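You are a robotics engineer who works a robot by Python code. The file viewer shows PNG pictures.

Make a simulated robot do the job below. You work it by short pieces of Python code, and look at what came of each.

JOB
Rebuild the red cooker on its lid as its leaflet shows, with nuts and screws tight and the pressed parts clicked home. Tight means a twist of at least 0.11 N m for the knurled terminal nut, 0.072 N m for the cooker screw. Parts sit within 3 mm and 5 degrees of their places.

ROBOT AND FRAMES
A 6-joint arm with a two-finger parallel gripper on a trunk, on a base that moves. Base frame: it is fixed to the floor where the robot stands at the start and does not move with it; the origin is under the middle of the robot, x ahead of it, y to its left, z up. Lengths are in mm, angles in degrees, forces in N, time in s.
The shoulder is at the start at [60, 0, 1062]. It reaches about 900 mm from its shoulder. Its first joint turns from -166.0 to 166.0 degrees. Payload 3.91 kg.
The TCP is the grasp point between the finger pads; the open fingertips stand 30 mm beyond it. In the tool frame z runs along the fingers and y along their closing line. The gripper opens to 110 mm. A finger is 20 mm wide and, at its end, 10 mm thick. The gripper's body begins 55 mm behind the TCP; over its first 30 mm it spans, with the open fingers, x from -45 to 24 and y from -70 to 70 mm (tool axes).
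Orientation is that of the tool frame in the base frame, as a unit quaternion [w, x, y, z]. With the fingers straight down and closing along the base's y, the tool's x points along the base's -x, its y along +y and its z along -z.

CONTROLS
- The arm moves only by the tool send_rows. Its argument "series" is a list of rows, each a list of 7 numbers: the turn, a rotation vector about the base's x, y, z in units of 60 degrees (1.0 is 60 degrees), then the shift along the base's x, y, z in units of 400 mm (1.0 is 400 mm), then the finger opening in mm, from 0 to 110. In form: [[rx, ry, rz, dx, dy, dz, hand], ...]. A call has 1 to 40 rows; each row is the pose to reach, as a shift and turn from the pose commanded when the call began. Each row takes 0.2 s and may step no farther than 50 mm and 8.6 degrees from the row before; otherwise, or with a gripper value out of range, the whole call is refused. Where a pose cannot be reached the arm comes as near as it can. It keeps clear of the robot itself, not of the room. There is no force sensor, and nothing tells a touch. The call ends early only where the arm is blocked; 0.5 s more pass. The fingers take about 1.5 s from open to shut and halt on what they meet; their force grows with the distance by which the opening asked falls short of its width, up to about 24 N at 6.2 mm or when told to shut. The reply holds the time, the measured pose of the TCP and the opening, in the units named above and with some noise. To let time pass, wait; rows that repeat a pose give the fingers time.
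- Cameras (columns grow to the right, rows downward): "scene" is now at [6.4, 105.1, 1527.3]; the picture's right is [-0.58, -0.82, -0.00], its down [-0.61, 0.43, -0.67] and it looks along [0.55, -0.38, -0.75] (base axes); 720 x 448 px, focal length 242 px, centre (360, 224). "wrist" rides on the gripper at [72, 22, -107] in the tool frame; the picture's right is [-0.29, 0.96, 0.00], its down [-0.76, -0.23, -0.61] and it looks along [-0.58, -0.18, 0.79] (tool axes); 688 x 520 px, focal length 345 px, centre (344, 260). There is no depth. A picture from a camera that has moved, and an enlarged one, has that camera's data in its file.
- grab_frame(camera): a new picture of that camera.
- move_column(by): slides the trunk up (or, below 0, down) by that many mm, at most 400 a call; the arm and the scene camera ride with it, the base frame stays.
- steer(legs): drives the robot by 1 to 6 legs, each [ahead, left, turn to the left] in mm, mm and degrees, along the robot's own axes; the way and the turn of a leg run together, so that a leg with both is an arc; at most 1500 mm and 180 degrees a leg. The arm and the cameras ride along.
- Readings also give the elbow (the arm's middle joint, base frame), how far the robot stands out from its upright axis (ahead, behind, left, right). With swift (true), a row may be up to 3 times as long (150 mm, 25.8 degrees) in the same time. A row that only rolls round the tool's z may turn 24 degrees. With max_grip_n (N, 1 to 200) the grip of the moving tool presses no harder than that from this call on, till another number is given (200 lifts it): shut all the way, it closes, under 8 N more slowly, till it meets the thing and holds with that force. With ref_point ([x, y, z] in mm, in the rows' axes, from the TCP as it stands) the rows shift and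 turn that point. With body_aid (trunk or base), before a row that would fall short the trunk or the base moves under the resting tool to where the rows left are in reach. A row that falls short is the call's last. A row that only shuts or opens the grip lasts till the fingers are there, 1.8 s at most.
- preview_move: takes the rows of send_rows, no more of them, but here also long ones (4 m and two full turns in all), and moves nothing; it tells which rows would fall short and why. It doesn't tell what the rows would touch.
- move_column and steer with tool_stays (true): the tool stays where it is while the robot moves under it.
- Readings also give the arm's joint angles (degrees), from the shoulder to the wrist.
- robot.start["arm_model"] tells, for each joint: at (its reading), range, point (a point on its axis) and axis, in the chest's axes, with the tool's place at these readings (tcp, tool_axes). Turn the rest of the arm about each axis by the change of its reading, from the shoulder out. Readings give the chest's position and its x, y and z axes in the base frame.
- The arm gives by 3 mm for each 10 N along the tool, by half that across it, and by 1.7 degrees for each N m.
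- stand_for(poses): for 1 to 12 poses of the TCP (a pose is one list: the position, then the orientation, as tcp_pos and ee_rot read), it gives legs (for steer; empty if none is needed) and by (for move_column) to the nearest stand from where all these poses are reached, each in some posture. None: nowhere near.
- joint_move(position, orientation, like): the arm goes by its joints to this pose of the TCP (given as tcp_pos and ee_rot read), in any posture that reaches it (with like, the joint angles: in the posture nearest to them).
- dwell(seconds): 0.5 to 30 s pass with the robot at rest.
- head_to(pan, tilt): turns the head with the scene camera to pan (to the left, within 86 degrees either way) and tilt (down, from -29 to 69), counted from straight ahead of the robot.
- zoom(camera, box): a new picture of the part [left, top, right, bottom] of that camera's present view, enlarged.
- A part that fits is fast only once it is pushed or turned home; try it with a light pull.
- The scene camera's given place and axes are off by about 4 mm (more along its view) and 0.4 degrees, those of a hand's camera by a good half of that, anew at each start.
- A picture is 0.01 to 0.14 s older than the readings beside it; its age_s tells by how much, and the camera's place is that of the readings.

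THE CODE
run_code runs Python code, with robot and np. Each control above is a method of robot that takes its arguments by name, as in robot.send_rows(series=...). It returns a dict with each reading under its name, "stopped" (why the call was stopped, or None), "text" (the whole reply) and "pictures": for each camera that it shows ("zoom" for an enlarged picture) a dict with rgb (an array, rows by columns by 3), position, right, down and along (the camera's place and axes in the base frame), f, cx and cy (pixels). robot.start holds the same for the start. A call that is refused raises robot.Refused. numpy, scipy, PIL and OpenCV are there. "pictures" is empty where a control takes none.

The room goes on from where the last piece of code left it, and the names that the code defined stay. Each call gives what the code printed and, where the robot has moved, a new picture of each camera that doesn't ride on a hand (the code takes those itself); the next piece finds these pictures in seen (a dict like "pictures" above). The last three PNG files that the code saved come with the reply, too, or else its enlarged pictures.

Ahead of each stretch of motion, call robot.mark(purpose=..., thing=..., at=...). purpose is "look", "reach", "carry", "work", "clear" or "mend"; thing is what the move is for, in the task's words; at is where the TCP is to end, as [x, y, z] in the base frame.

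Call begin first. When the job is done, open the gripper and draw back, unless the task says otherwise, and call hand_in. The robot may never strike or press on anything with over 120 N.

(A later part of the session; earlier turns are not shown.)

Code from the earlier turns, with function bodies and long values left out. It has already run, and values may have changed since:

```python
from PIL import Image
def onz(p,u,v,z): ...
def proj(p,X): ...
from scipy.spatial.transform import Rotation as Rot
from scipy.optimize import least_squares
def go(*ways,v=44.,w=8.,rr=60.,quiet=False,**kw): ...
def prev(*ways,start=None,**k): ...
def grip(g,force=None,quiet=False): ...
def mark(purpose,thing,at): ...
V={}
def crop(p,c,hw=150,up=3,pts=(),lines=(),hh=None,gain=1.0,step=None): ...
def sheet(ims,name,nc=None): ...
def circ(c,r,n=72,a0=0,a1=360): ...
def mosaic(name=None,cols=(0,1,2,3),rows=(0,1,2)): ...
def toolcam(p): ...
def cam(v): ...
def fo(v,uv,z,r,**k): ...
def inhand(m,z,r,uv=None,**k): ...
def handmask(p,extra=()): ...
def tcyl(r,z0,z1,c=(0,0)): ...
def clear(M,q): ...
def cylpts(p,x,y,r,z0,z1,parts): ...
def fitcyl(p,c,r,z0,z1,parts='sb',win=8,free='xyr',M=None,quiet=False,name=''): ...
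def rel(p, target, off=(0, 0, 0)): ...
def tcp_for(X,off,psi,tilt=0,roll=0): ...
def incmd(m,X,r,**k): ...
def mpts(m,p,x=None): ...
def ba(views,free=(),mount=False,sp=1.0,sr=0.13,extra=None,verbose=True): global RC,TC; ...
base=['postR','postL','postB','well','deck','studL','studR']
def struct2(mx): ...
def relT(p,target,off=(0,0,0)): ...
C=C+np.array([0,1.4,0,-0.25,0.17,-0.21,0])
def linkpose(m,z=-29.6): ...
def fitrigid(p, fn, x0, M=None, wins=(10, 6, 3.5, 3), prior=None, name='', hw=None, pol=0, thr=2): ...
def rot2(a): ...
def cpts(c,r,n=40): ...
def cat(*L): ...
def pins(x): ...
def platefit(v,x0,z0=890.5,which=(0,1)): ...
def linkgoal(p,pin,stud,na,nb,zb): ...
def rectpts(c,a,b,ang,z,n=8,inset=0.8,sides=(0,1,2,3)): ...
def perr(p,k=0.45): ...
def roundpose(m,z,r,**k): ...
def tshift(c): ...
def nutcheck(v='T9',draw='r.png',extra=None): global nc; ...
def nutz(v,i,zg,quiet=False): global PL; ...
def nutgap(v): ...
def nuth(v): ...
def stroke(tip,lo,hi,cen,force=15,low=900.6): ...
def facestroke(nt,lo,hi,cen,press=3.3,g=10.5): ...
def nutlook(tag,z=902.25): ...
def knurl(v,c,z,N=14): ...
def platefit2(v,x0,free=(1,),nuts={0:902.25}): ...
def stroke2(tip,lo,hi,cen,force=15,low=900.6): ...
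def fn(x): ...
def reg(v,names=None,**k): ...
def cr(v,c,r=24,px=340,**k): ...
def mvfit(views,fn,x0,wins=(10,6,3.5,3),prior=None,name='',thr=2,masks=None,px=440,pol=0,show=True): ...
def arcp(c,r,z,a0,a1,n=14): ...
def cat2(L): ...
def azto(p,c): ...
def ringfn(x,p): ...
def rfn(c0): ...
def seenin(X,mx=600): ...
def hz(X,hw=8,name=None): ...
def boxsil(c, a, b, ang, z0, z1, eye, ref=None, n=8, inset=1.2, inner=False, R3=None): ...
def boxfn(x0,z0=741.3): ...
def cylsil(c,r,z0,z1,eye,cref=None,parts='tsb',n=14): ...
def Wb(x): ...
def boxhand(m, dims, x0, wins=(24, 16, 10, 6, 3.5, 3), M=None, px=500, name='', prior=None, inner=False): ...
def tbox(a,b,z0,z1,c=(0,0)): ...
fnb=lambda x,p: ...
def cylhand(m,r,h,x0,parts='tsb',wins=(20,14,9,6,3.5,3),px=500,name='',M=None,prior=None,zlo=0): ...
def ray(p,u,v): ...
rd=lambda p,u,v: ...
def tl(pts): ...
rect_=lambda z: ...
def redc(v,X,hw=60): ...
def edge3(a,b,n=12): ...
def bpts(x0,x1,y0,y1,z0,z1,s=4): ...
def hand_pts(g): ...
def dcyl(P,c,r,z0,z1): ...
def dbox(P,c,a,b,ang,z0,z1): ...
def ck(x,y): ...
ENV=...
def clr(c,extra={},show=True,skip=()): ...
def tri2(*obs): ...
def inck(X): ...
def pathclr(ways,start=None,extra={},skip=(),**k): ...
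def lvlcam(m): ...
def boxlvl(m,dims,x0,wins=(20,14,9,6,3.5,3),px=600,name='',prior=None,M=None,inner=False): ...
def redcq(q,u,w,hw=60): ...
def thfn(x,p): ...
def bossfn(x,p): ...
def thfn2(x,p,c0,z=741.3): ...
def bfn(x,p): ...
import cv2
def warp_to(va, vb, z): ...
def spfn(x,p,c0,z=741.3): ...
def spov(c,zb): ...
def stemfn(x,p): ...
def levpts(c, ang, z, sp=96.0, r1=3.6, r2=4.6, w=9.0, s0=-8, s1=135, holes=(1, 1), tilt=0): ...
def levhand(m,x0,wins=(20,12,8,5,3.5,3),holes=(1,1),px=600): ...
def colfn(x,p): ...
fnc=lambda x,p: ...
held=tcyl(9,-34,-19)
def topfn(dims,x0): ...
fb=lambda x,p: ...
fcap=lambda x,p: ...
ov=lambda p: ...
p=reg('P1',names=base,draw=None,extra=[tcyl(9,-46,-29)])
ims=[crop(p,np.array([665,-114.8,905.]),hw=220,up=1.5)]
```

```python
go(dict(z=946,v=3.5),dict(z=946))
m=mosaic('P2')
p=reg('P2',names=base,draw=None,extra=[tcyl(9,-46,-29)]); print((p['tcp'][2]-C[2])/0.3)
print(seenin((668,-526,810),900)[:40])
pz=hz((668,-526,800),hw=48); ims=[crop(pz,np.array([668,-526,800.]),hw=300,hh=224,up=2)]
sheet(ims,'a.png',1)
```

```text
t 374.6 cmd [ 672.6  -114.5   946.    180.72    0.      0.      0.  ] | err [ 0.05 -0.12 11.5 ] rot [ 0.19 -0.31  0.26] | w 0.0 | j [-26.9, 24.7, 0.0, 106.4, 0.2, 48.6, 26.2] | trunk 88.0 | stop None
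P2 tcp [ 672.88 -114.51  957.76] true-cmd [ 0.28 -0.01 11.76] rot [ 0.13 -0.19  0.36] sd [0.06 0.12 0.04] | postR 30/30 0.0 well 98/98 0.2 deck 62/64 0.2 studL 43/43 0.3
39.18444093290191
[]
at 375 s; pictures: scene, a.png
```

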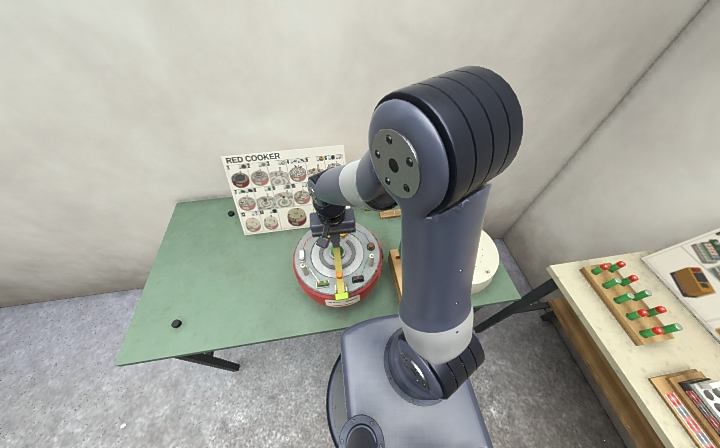

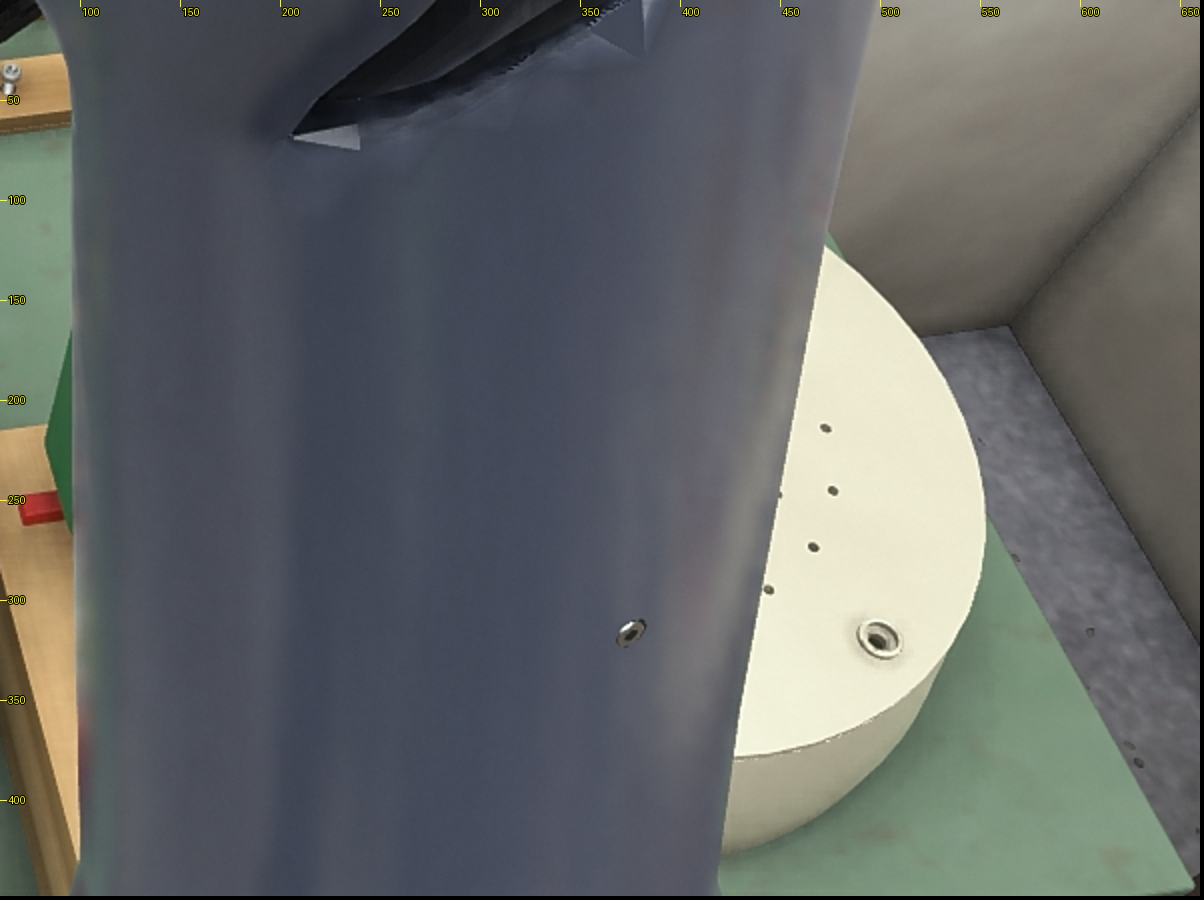

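```python
ims=[]
def gfn(x,p):
    c=x[:2]; e=p['position']; a=azto(p,(672.9,-114.5))
    return cat2([arcp(c,18.05,x[2],a-70,a-15,14),arcp(c,17.95,x[2]+8.6,a-150,a-90,14),arcp(c,17.95,x[2]+8.6,a+85,a+135,14)])
for v in ('L4','L5','P1','P2'):
    x=mvfit([v],gfn,[672.9,-114.5,890.6],wins=(5,3.5,3),name=v,px=330,prior=[5,5,5])
sheet(ims,'a.png',4)
ims=[crop(cam(v),np.array([662,-105,895.]),hw=90,up=3.6,gain=1.5) for v in ('P1','P2')]; sheet(ims,'b.png',2)
```

```text
L4 [ 672.76 -114.41  891.02] inl 24/26 med 0.26
L5 [ 672.78 -114.38  891.39] inl 17/18 med 0.26
P1 [ 672.52 -114.72  891.22] inl 19/23 med 0.31
P2 [ 672.59 -114.68  891.11] inl 20/23 med 0.15
at 375 s; pictures: a.png, b.png
```

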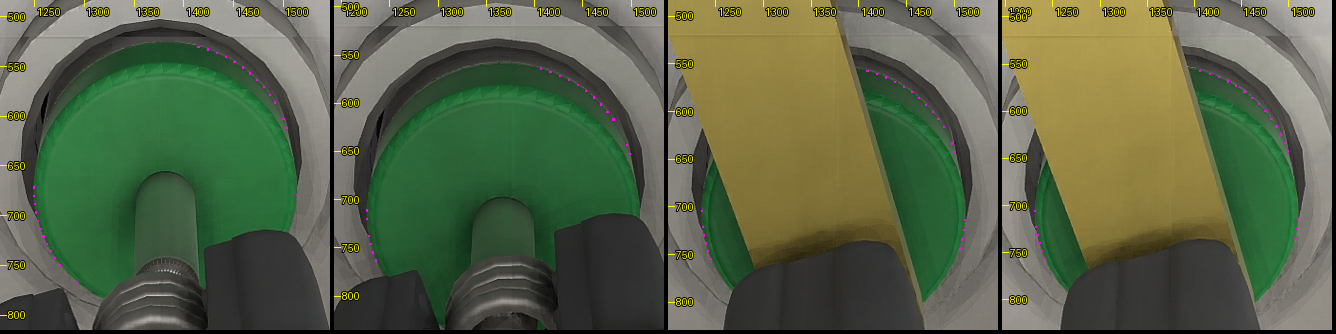

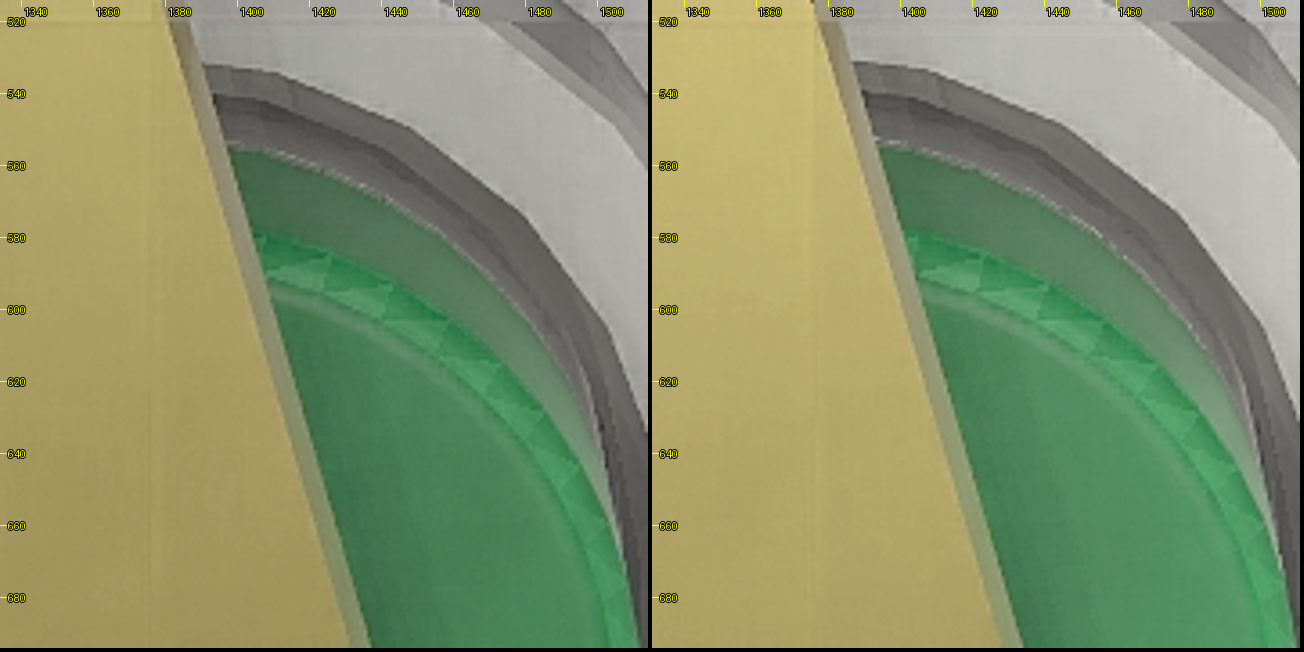

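```python
for z in (800,805,810,815): 
    h=onz(pz,500,319.5,z); print(z,h,np.degrees(np.arctan2(h[1]+526,h[0]-668)),np.hypot(h[1]+526,h[0]-668))
ims=[]
for v in V:
    if v in 'ab': continue
    p=cam(v); Xs=circ(np.array([668,-526,770.]),137,72); ok=((Xs-p['position'])@p['along']>30)
    if not ok.any(): continue
    q=proj(p,Xs); h,w=p['rgb'].shape[:2]; ok&=(q[:,0]>0)&(q[:,0]<w-1)&(q[:,1]>0)&(q[:,1]<h-1)
    nrm=(Xs-[668,-526,770])/137; ok&=((p['position']-Xs)*nrm).sum(1)>0
    if ok.any():
        M_=handmask(V[v]); qi=q[ok].astype(int); k=(M_[qi[:,1],qi[:,0]]==0)&(p['rgb'][qi[:,1],qi[:,0]].sum(1)>0)
        if k.any(): 
            a=np.degrees(np.arctan2(nrm[ok][k][:,1],nrm[ok][k][:,0])); print(v,int(a.min()),int(a.max()),end=' | ')
print([ (k,type(globals()[k])) for k in ('Za','Zb','Zc','Zd','Ze','Zf','S0','S1','S2','S','Z','Zs')])
```

```text
800 [ 581.17 -594.59  800.  ] -141.69303897805028 110.64786604679539
805 [ 579.27 -591.45  805.  ] -143.58569761686545 110.25513408153203
810 [ 577.37 -588.31  810.  ] -145.48979335480618 109.98349352288967
815 [ 575.47 -585.17  815.  ] -147.40119536571575 109.8338428226851
A 50 80 | G 29 120 | H 29 104 | I 29 99 | J 29 99 | K 29 95 | L 29 95 | M 29 114 | N 24 75 | R 20 85 | S 20 80 | T 20 64 | R2 29 64 | S2 29 60 | T2 29 60 | T3 29 50 | T4 90 155 | T5 90 155 | R4 90 155 | S4 90 155 | T8 95 155 | R6 70 140 | S6 75 135 | F1 -14 39 | F2 -14 39 | F3 -14 39 | F4 29 55 | G4 39 99 | G5 39 99 | G6 39 99 | G7 39 99 | H1 29 50 | J4 95 170 | J5 95 170 | J6 95 170 | J7 95 170 | J8 95 170 | K4 29 110 | K5 29 104 | K6 29 99 | K7 29 99 | K8 29 99 | K9 29 104 | K10 29 99 | L4 29 114 | L5 29 110 | L6 29 104 | M4 35 130 | M5 35 130 | M6 35 125 | N4 39 145 | N5 39 145 | N6 39 140 | N7 39 140 | N8 39 140 | N9 39 140 | N10 39 140 | N11 39 140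 | N12 39 145 | N13 39 145 | N14 39 145 | N15 39 140 | N16 39 140 | N17 39 145 | P1 29 110 | P2 29 110 | [('Za', <class 'dict'>), ('Zb', <class 'dict'>), ('Zc', <class 'dict'>), ('Zd', <class 'dict'>), ('Ze', <class 'dict'>), ('Zf', <class 'dict'>), ('S0', <class 'dict'>), ('S1', <class 'dict'>), ('S2', <class 'dict'>), ('S', <class 'dict'>), ('Z', <class 'dict'>), ('Zs', <class 'dict'>)]
at 375 s; pictures: none, as the robot has not moved
```

```python
ims=[]
def cp(a,z=775,r=137): return np.array([668+r*np.cos(np.radians(a)),-526+r*np.sin(np.radians(a)),z])
for v,a in [('T3',34),('N',34),('M',34),('J4',154),('R4',154),('T4',154)]: cr(v,cp(a),r=70,px=440,pts=[cp(a)])
sheet(ims,'a.png',3)
ims=[]
for k in ('Za','Zb','Zc','Zd','Ze','Zf'): ims.append(Image.fromarray(globals()[k]['rgb']).resize((540,336)))
sheet(ims,'b.png',3)
```

```text
at 375 s; pictures: a.png, b.png
```

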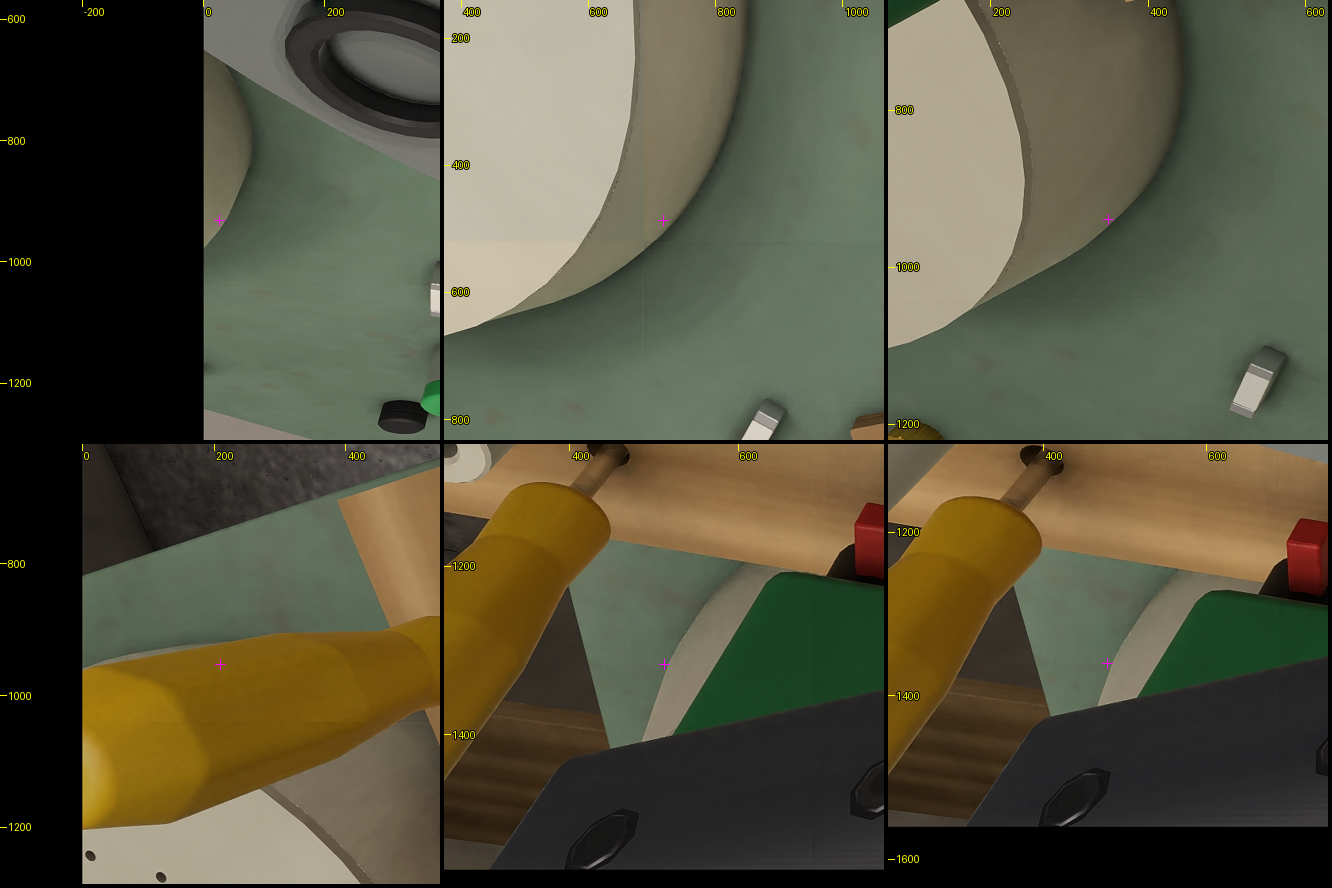

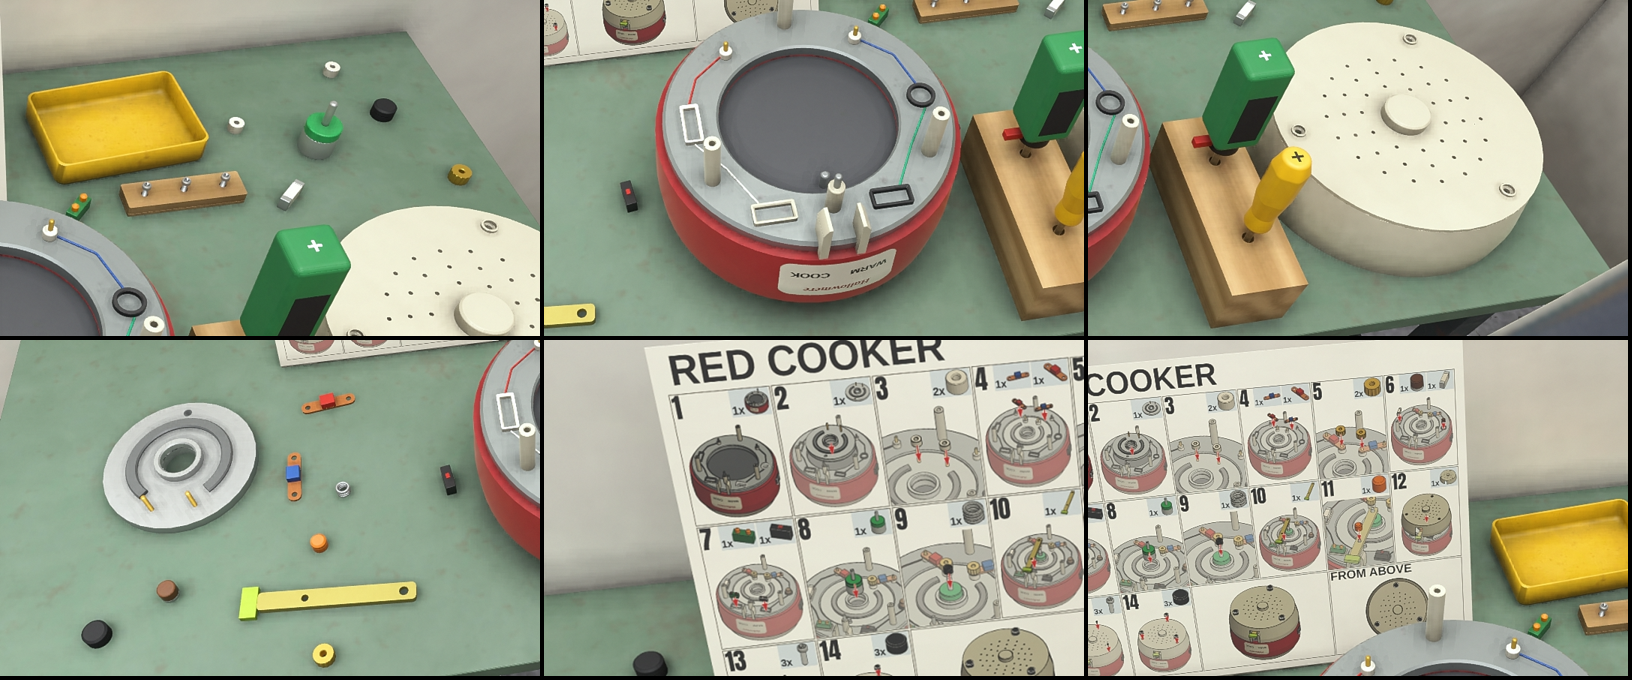

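```python
go(dict(z=943,v=3),quiet=True)
mark('reach','base cover',[668,-526,845])
W_=[dict(z=985,v=25),dict(f=680,l=-190,z=1030,psi=190,g=30),dict(f=680,l=-400,z=1030,psi=212,g=60),dict(f=668,l=-515,z=970,psi=225),dict(f=668,l=-526,z=900,v=35)]
pathclr(W_,start=[672.6,-114.5,958,180.72,0,0,0])
go(*W_)
m=mosaic('Q1')
Image.fromarray(m['rgb']).resize((1376,780)).save('b.png')
```

```text
15 rows {'finger-lever': (13.8, 0), 'finger-driver': (27.9, 8)}
t 379.1 cmd [ 668. -526.  900.  225.    0.    0.   60.] | err [ 1.88 -1.02 -0.2 ] rot [ 0.25  0.04 -0.17] | w 59.2 | j [38.6, 36.6, 0.0, 100.5, 0.1, 43.0, -83.1] | trunk 88.0 | stop None
at 379 s; pictures: scene, b.png
```

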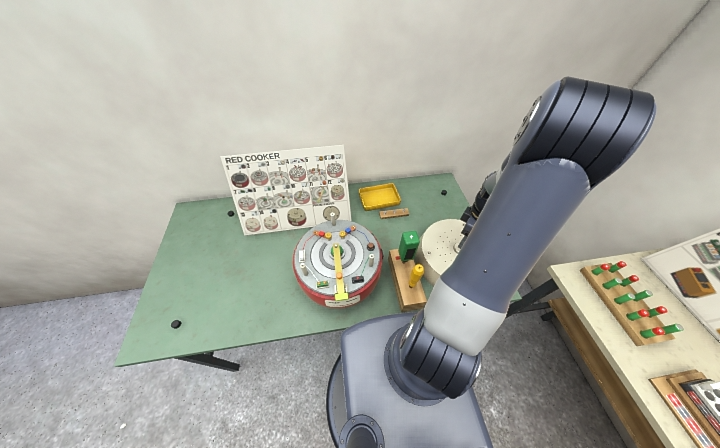

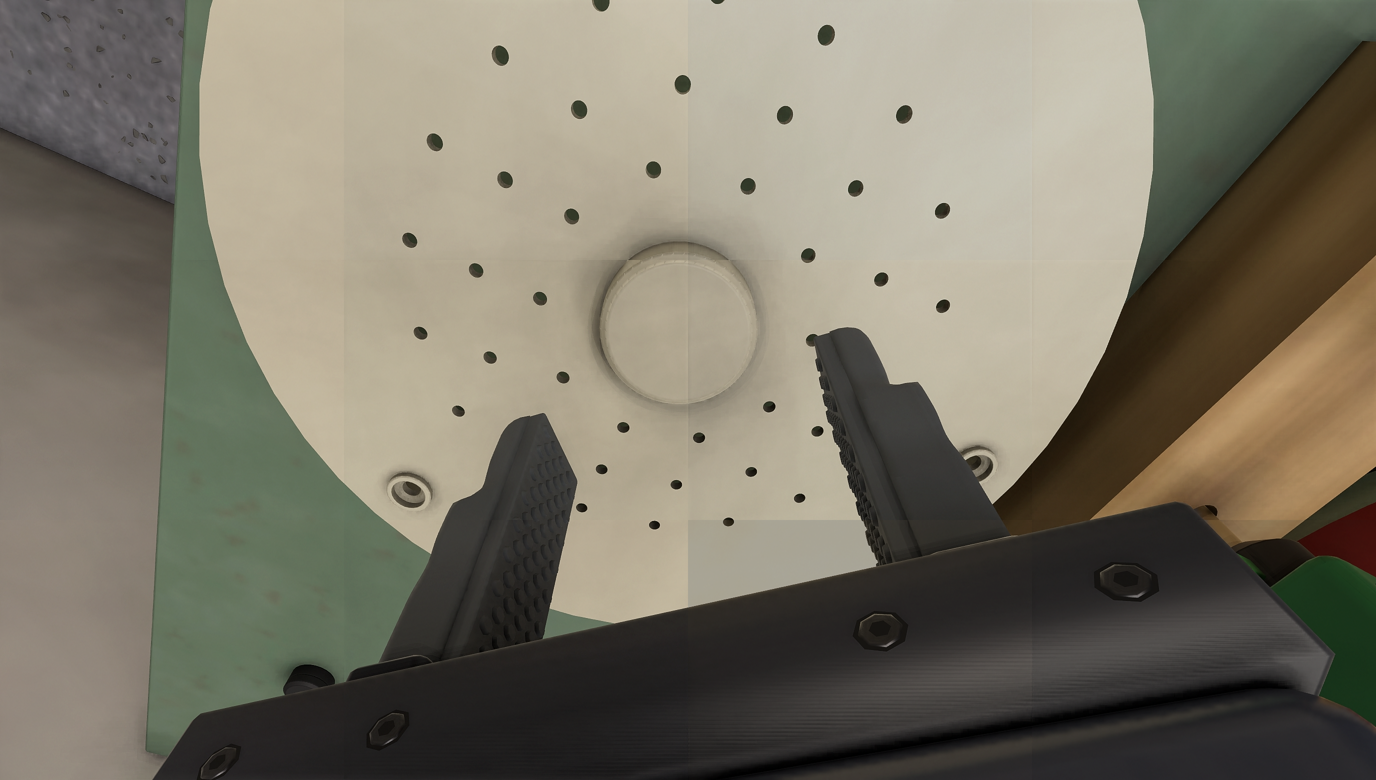

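```python
p=cam('Q1'); print(p['tcp'])
ims=[]
for uv in [(818,982),(1958,928)]:
    X=onz(p,*uv,806); print(X); cr(p,X,r=12,px=440)
cr(p,(668,-526,812),r=28,px=440)
sheet(ims,'a.png',3)
PZ1=hz((672,-114,900),hw=46); PZ2=hz((615,-335,870),hw=37)
Image.fromarray(PZ1['rgb']).resize((1440,896),Image.LANCZOS).save('b.png'); Image.fromarray(PZ2['rgb']).resize((1440,896),Image.LANCZOS).save('c.png')
```

```text
[ 668.61 -526.87  900.03]
[ 773.52 -583.56  806.  ]
[ 669.95 -410.56  806.  ]
at 379 s; pictures: a.png, b.png, c.png
```

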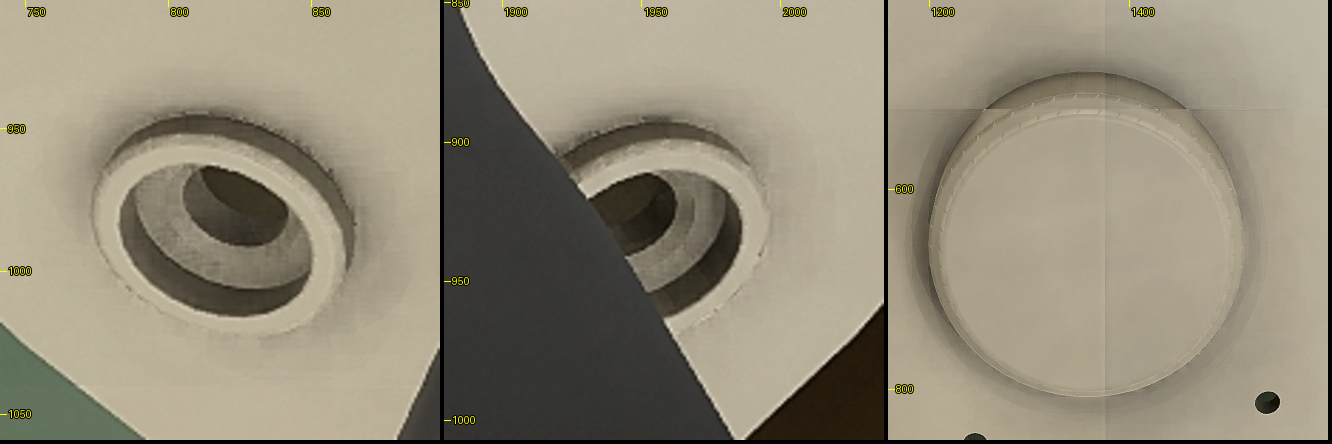

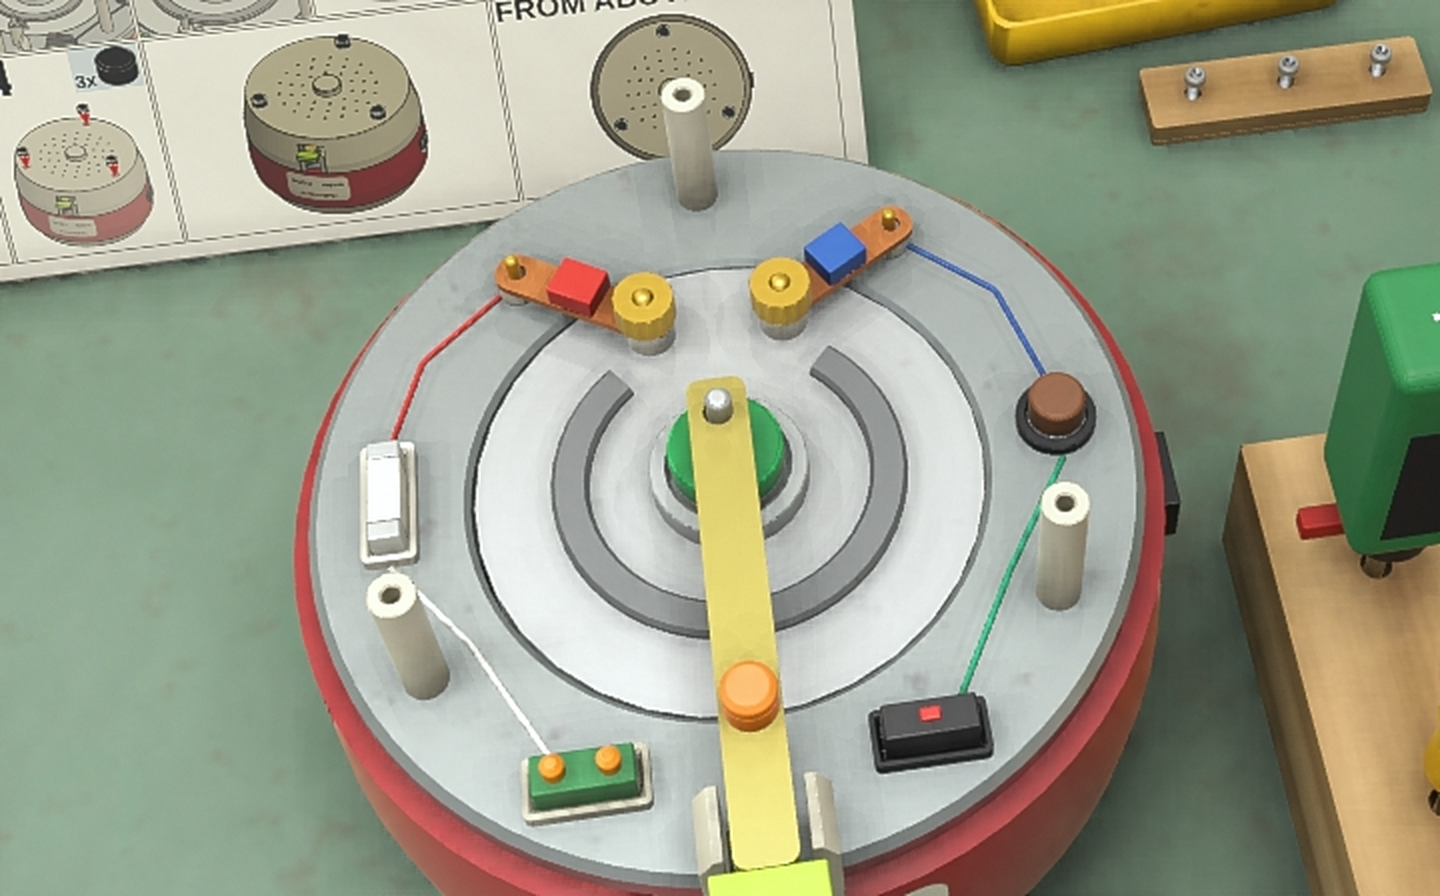

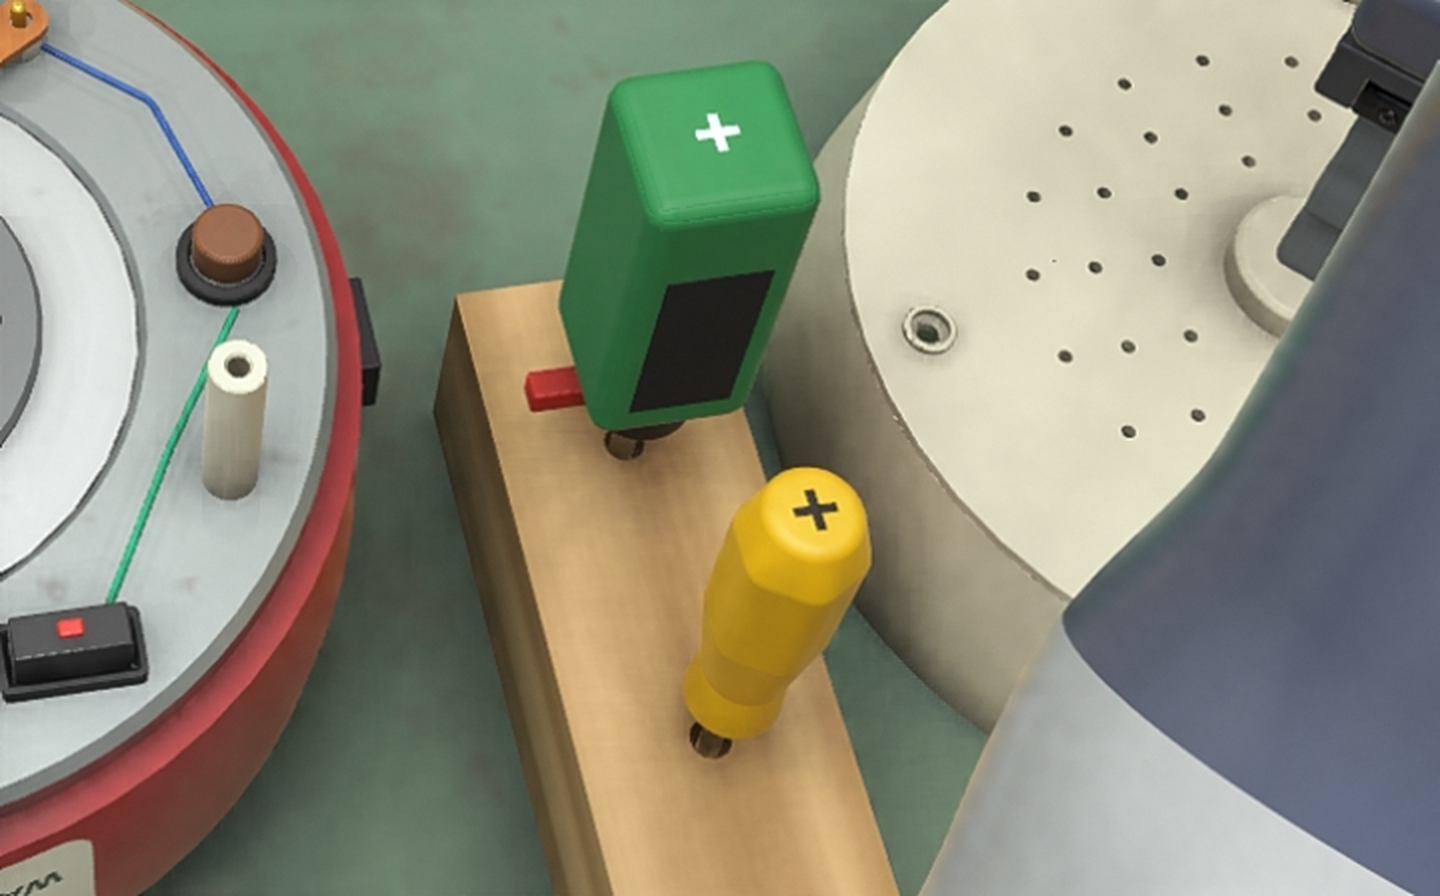

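```python
def covfn(x,p,ref):
    f,l,yaw,z,rr,rk,hk,rc,hc,rh=x; c=np.array([f,l]); e=p['position']; L_=[]
    a0=azto(p,ref[:2])
    L_.append(arcp(c,rr,z,0,357,120))
    L_.append(arcp(c,rk,z,a0-60,a0+60,16)); L_.append(arcp(c,rk,z+hk,a0+100,a0+260,24))
    for k in range(3):
        a=np.radians(yaw+120*k); h=c+109.85*np.array([np.cos(a),np.sin(a)]); ar=np.radians(ref[2]+120*k); ah=azto(p,np.array(ref[:2])+109.85*np.array([np.cos(ar),np.sin(ar)]))
        L_.append(arcp(h,rc,z+hc,0,345,24)); L_.append(arcp(h,rh,z,ah+110,ah+250,10)); L_.append(arcp(h,rc,z,ah+130,ah+230,8))
    return cat2(L_)
p=cam('Q1'); o=p['position']
hA=onz(p,817,986,817.3); hB=onz(p,1953,933,817.3); print(hA,hB,np.linalg.norm(hA-hB))
mid_=(hA+hB)/2; d_=(hB-hA)[:2]/np.linalg.norm(hB-hA); c0=mid_[:2]+np.array([-d_[1],d_[0]])*54.9; yaw0=np.degrees(np.arctan2(*(hB[:2]-c0)[::-1])); print(c0,yaw0)
print(np.linalg.norm(onz(p,398,200,814.3)[:2]-c0),np.linalg.norm(onz(p,1200,655,822)[:2]-c0))
ims=[]
x0=[c0[0],c0[1],yaw0,814.3,np.linalg.norm(onz(p,398,200,814.3)[:2]-c0),22,7.5,5.8,3,3.2]
xcv=mvfit(['Q1'],lambda x,p:covfn(x,p,x0),x0,wins=(6,4,3),name='cover',px=1000,thr=1.2)
sheet(ims,'a.png',1)
ims=[]; X=covfn(xcv,p,x0)[0]
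for h in (hA,hB): cr(p,h,r=11,px=440,lines=[(X,0)])
cr(p,(c0[0],c0[1],818),r=28,px=440,lines=[(X,0)]); sheet(ims,'b.png',3)
```

```text
[ 764.89 -582.33  817.3 ] [ 667.32 -419.07  817.3 ] 190.18812943617905
[ 668.98 -528.86] 90.86539119929525
127.57809287864664 22.264211349881887
cover [ 669.62 -528.54   90.77  814.52  127.63   21.85    7.49    5.57    2.96    2.5 ] inl 109/117 med 0.29
at 379 s; pictures: a.png, b.png
```

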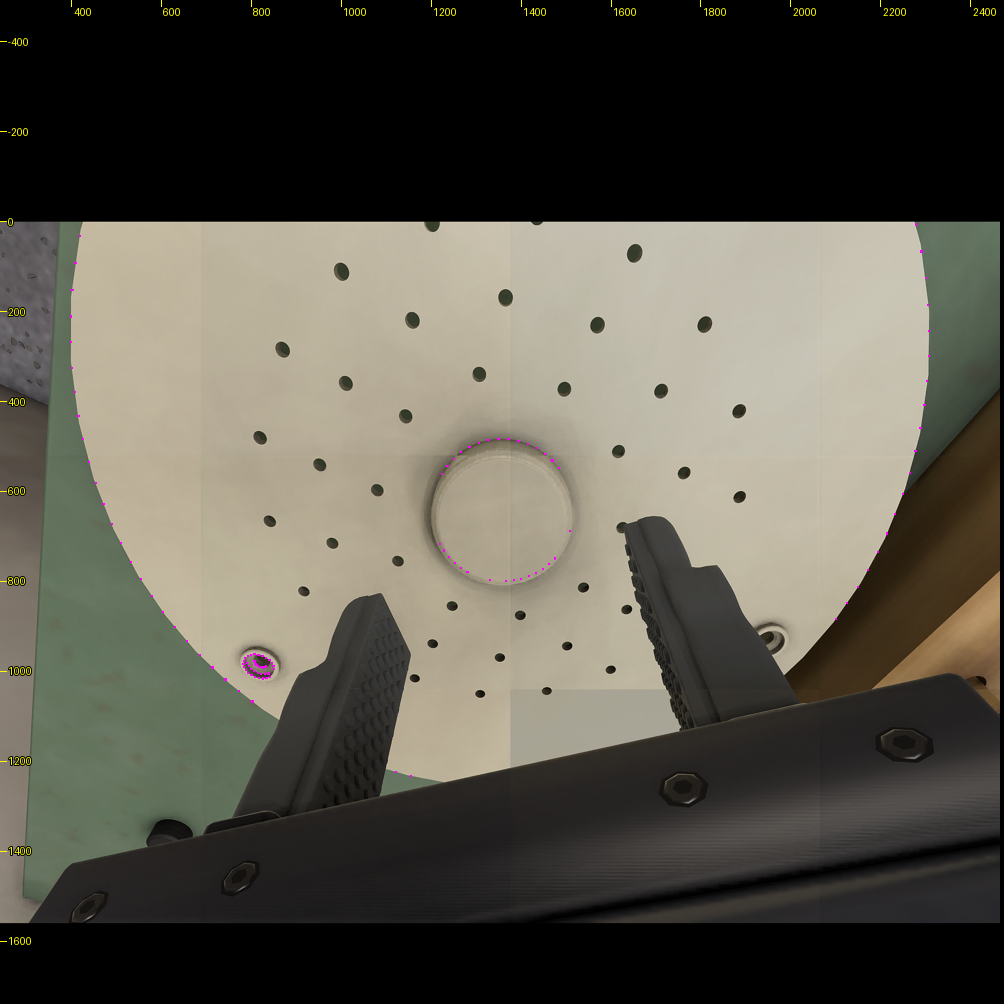

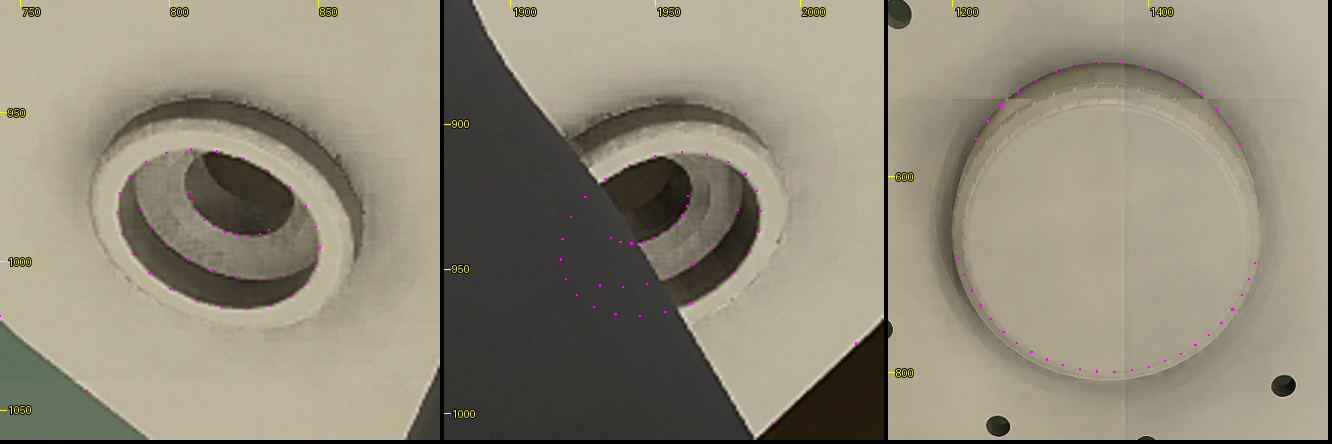

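```python
go(dict(f=669.4,l=-528.2,z=846.2,g=55,v=28))
m=mosaic('Q2')
# vent holes as landmarks, in the cover's own frame
from scipy import ndimage
def vents(m,M=None):
    g=m['rgb'].astype(float).mean(2); bg=ndimage.median_filter(g[::8,::8],size=11); bg=cv2.resize(bg,g.shape[::-1])
    k=(g<0.62*bg)&((handmask(m) if M is None else M)==0)&(bg>70); lab,n=ndimage.label(k); out=[]
    for i,sl in enumerate(ndimage.find_objects(lab)):
        kk=lab[sl]==i+1; h,w=kk.shape
        if 150<kk.sum()<4000 and 0.5<h/w<2 and kk.sum()>0.68*h*w and sl[0].start>1 and sl[1].start>1 and sl[1].stop<g.shape[1]-1:
            yy,xx=np.nonzero(kk); out.append((xx.mean()+sl[1].start+0.5,yy.mean()+sl[0].start+0.5))
    return np.array(out)
p=cam('Q1'); uv=vents(V['Q1']); X=np.array([onz(p,u,v,814.5)[:2] for u,v in uv])-xcv[:2]
r=np.hypot(*X.T); a=(np.degrees(np.arctan2(X[:,1],X[:,0]))-xcv[2])%360
o=np.lexsort((a,np.round(r/5))); print(np.round(np.c_[r,a][o],1).tolist())
Image.fromarray(m['rgb']).resize((1376,780)).save('b.png')
```

```text
t 380.2 cmd [ 669.4 -528.2  846.2  225.     0.     0.    55. ] | err [-0.54 -0.13 -0.4 ] rot [ 0.35  0.11 -0.17] | w 55.2 | j [38.7, 44.3, 0.0, 100.6, 0.0, 35.3, -83.3] | trunk 88.0 | stop None
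[[39.8, 54.0], [39.8, 90.1], [39.9, 126.2], [40.0, 162.2], [40.1, 198.1], [40.1, 234.0], [40.0, 269.9], [40.0, 305.8], [39.9, 341.8], [57.8, 38.5], [57.8, 64.3], [57.8, 90.1], [57.9, 115.9], [57.9, 141.6], [58.0, 167.3], [58.0, 193.0], [58.0, 218.6], [58.0, 269.9], [58.0, 295.6], [57.9, 321.3], [57.9, 347.0], [75.8, 30.0], [75.8, 50.0], [75.8, 70.0], [75.8, 90.1], [75.9, 150.1], [76.0, 170.1], [76.0, 190.1], [76.0, 210.0], [76.0, 230.0], [75.8, 270.5], [76.0, 290.0], [75.9, 309.9], [75.9, 329.9], [109.5, 239.9]]
at 380 s; pictures: scene, b.png
```

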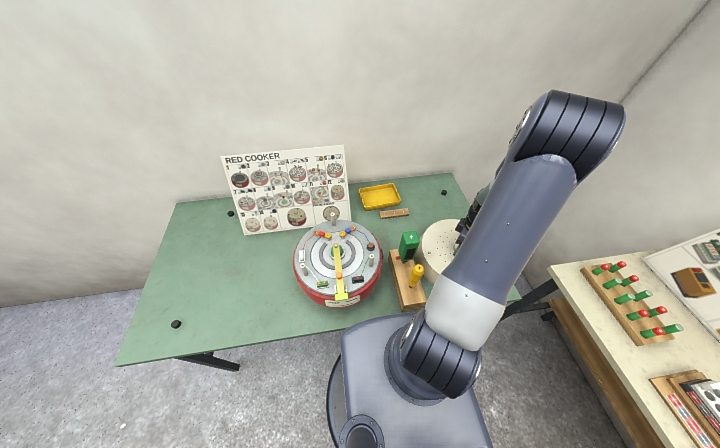

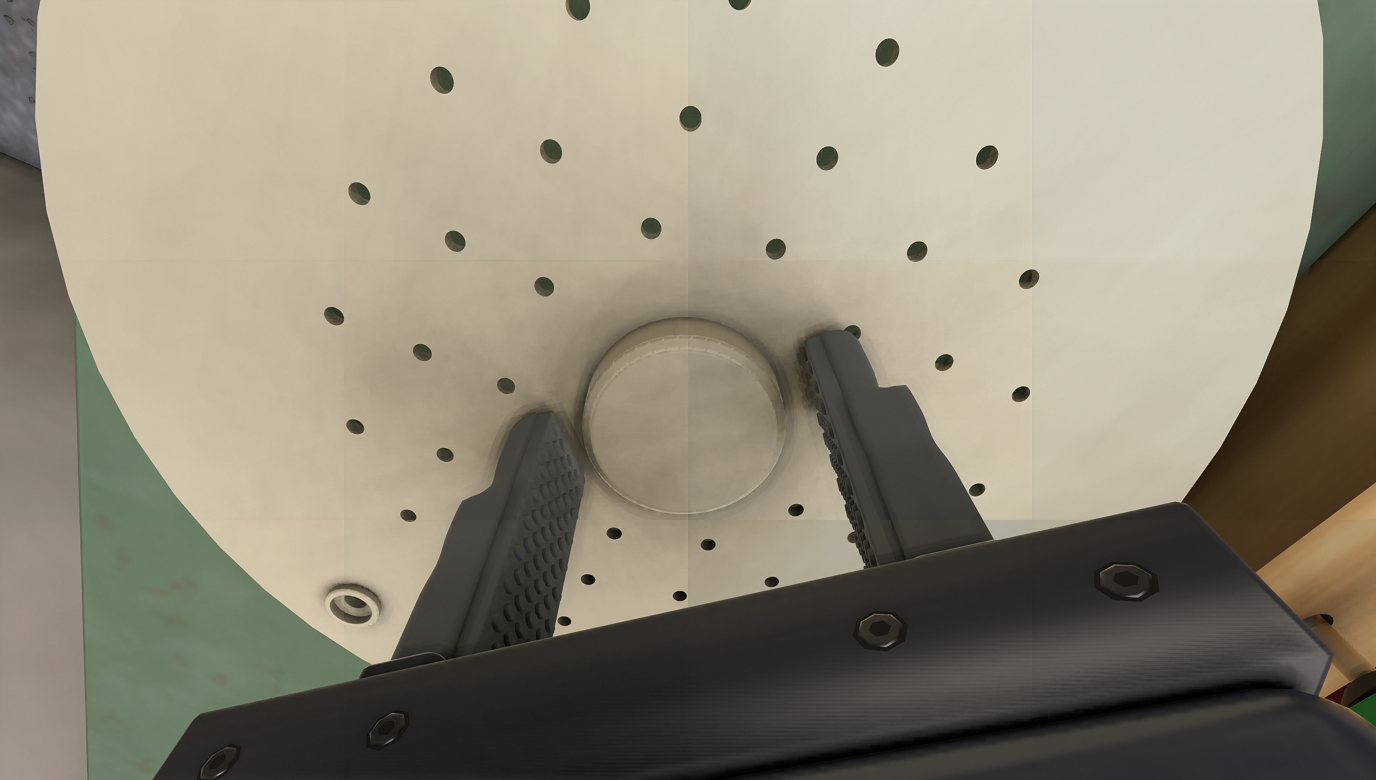

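```python
VT=np.array([[r*0.9985*np.cos(np.radians(90+360/n*k)),r*0.9985*np.sin(np.radians(90+360/n*k)),0] for r,n in ((40,10),(58,14),(76,18)) for k in range(n)])
def covpose(q,x0,uv=None,quiet=False,M=None):
    # x=[cx,cy,cz,yaw(back hole),rx,ry]; q camera
    uv=vents(q,M) if uv is None else uv; x=np.array(x0,float)
    def P3(x): return (Rot.from_rotvec(np.radians([x[4],x[5],0]))*Rot.from_euler('z',x[3],degrees=True)).apply(VT)+x[:3]
    for tol in (45,12,4):
        Q=proj(q,P3(x)); D=np.linalg.norm(uv[:,None]-Q[None],axis=2); j=D.argmin(1); k=D.min(1)<tol
        s=least_squares(lambda y:(proj(q,P3(y))[j[k]]-uv[k]).ravel(),x,loss='cauchy',f_scale=max(1,tol/4)); x=s.x
    if not quiet: print('cover',np.round(x,2),'n',k.sum(),'rms %.2f'%np.sqrt((s.fun**2).mean()))
    return x
xq=covpose(cam('Q1'),[669.6,-528.5,814.5,90.77,0,0])
xt=covpose(toolcam(m),[0,0,-31.7,90.77-225,0,0])
if abs(xt[1])<1.5 and abs(xt[0])<2:
    grip(0,200)
    m=mosaic('Q3'); xt=covpose(toolcam(m),xt)
```

```text
cover [ 669.71 -528.62  814.52   90.8     0.05    0.02] n 34 rms 0.48
cover [  -0.18    0.82  -31.19 -134.07    0.25    0.02] n 25 rms 0.07
t 381.4 cmd [ 669.4 -528.2  846.2  225.     0.     0.     0. ] | err [-0.32 -0.57 -0.6 ] rot [0.25 0.04 0.19] | w 43.6 | j [38.8, 44.4, 0.0, 100.6, 0.3, 35.2, -83.9] | trunk 88.0 | stop None
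cover [  -0.05   -0.    -31.   -134.08    0.17   -0.12] n 25 rms 0.08
at 381 s; pictures: scene, 2405_zoom.png, 2406_zoom.png, 2407_zoom.png
```

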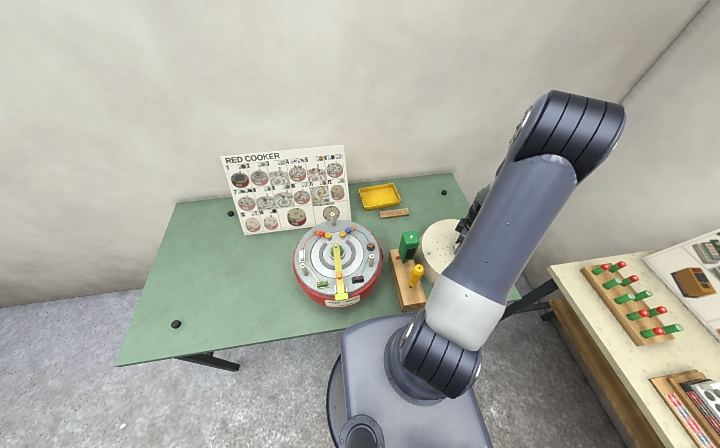

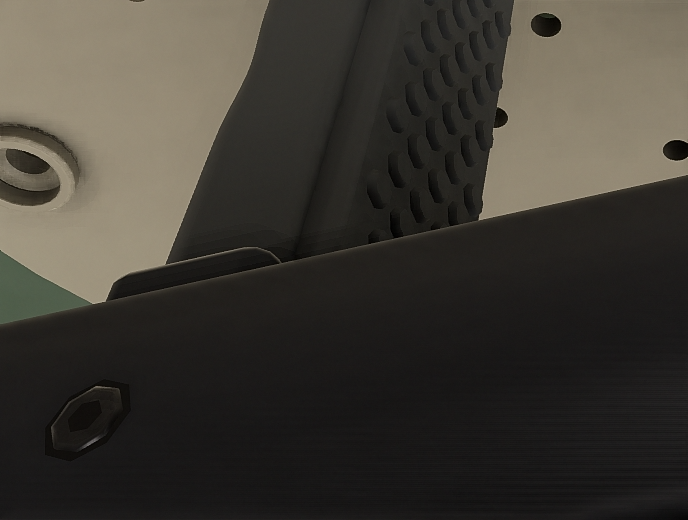

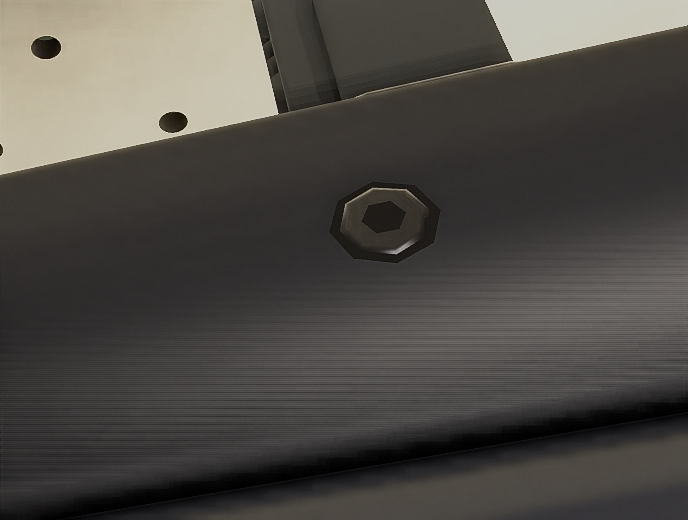

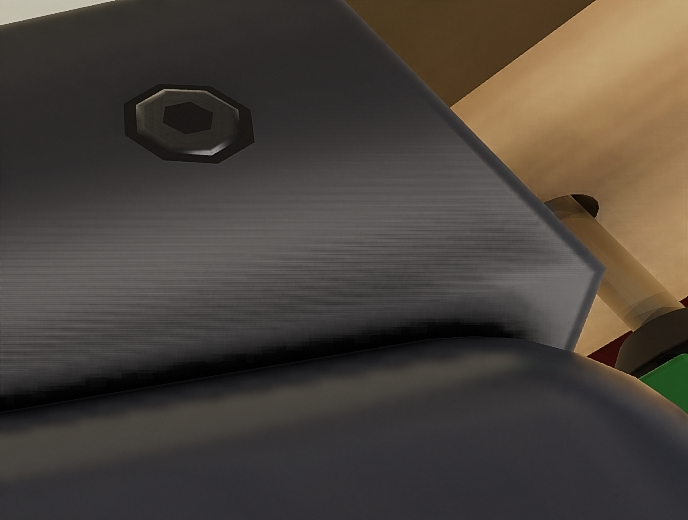

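```python
mark('carry','base cover',[672.1,-114.3,971])
go(dict(z=870,v=15),dict(z=1095,v=38))
m=mosaic('Q4'); xt=covpose(toolcam(m),xt)
W_=[dict(f=672.4,l=-160,z=1095,psi=142,v=36),dict(f=672.4,l=-114.3,z=1080,psi=134.75,v=25),dict(z=1042,v=18)]
prev(*W_)
```

```text
t 383.9 cmd [ 669.4 -528.2 1095.   225.     0.     0.     0. ] | err [ 1.17 -1.5  -0.9 ] rot [0.19 0.13 0.19] | w 43.6 | j [38.9, 18.2, 0.0, 87.0, 0.2, 74.9, -83.9] | trunk 88.0 | stop None
cover [  -0.05    0.    -30.94 -134.08    0.17   -0.05] n 21 rms 0.23
16 rows: every row is in reach
at 384 s; pictures: scene, 2420_zoom.png, 2421_zoom.png, 2422_zoom.png
```

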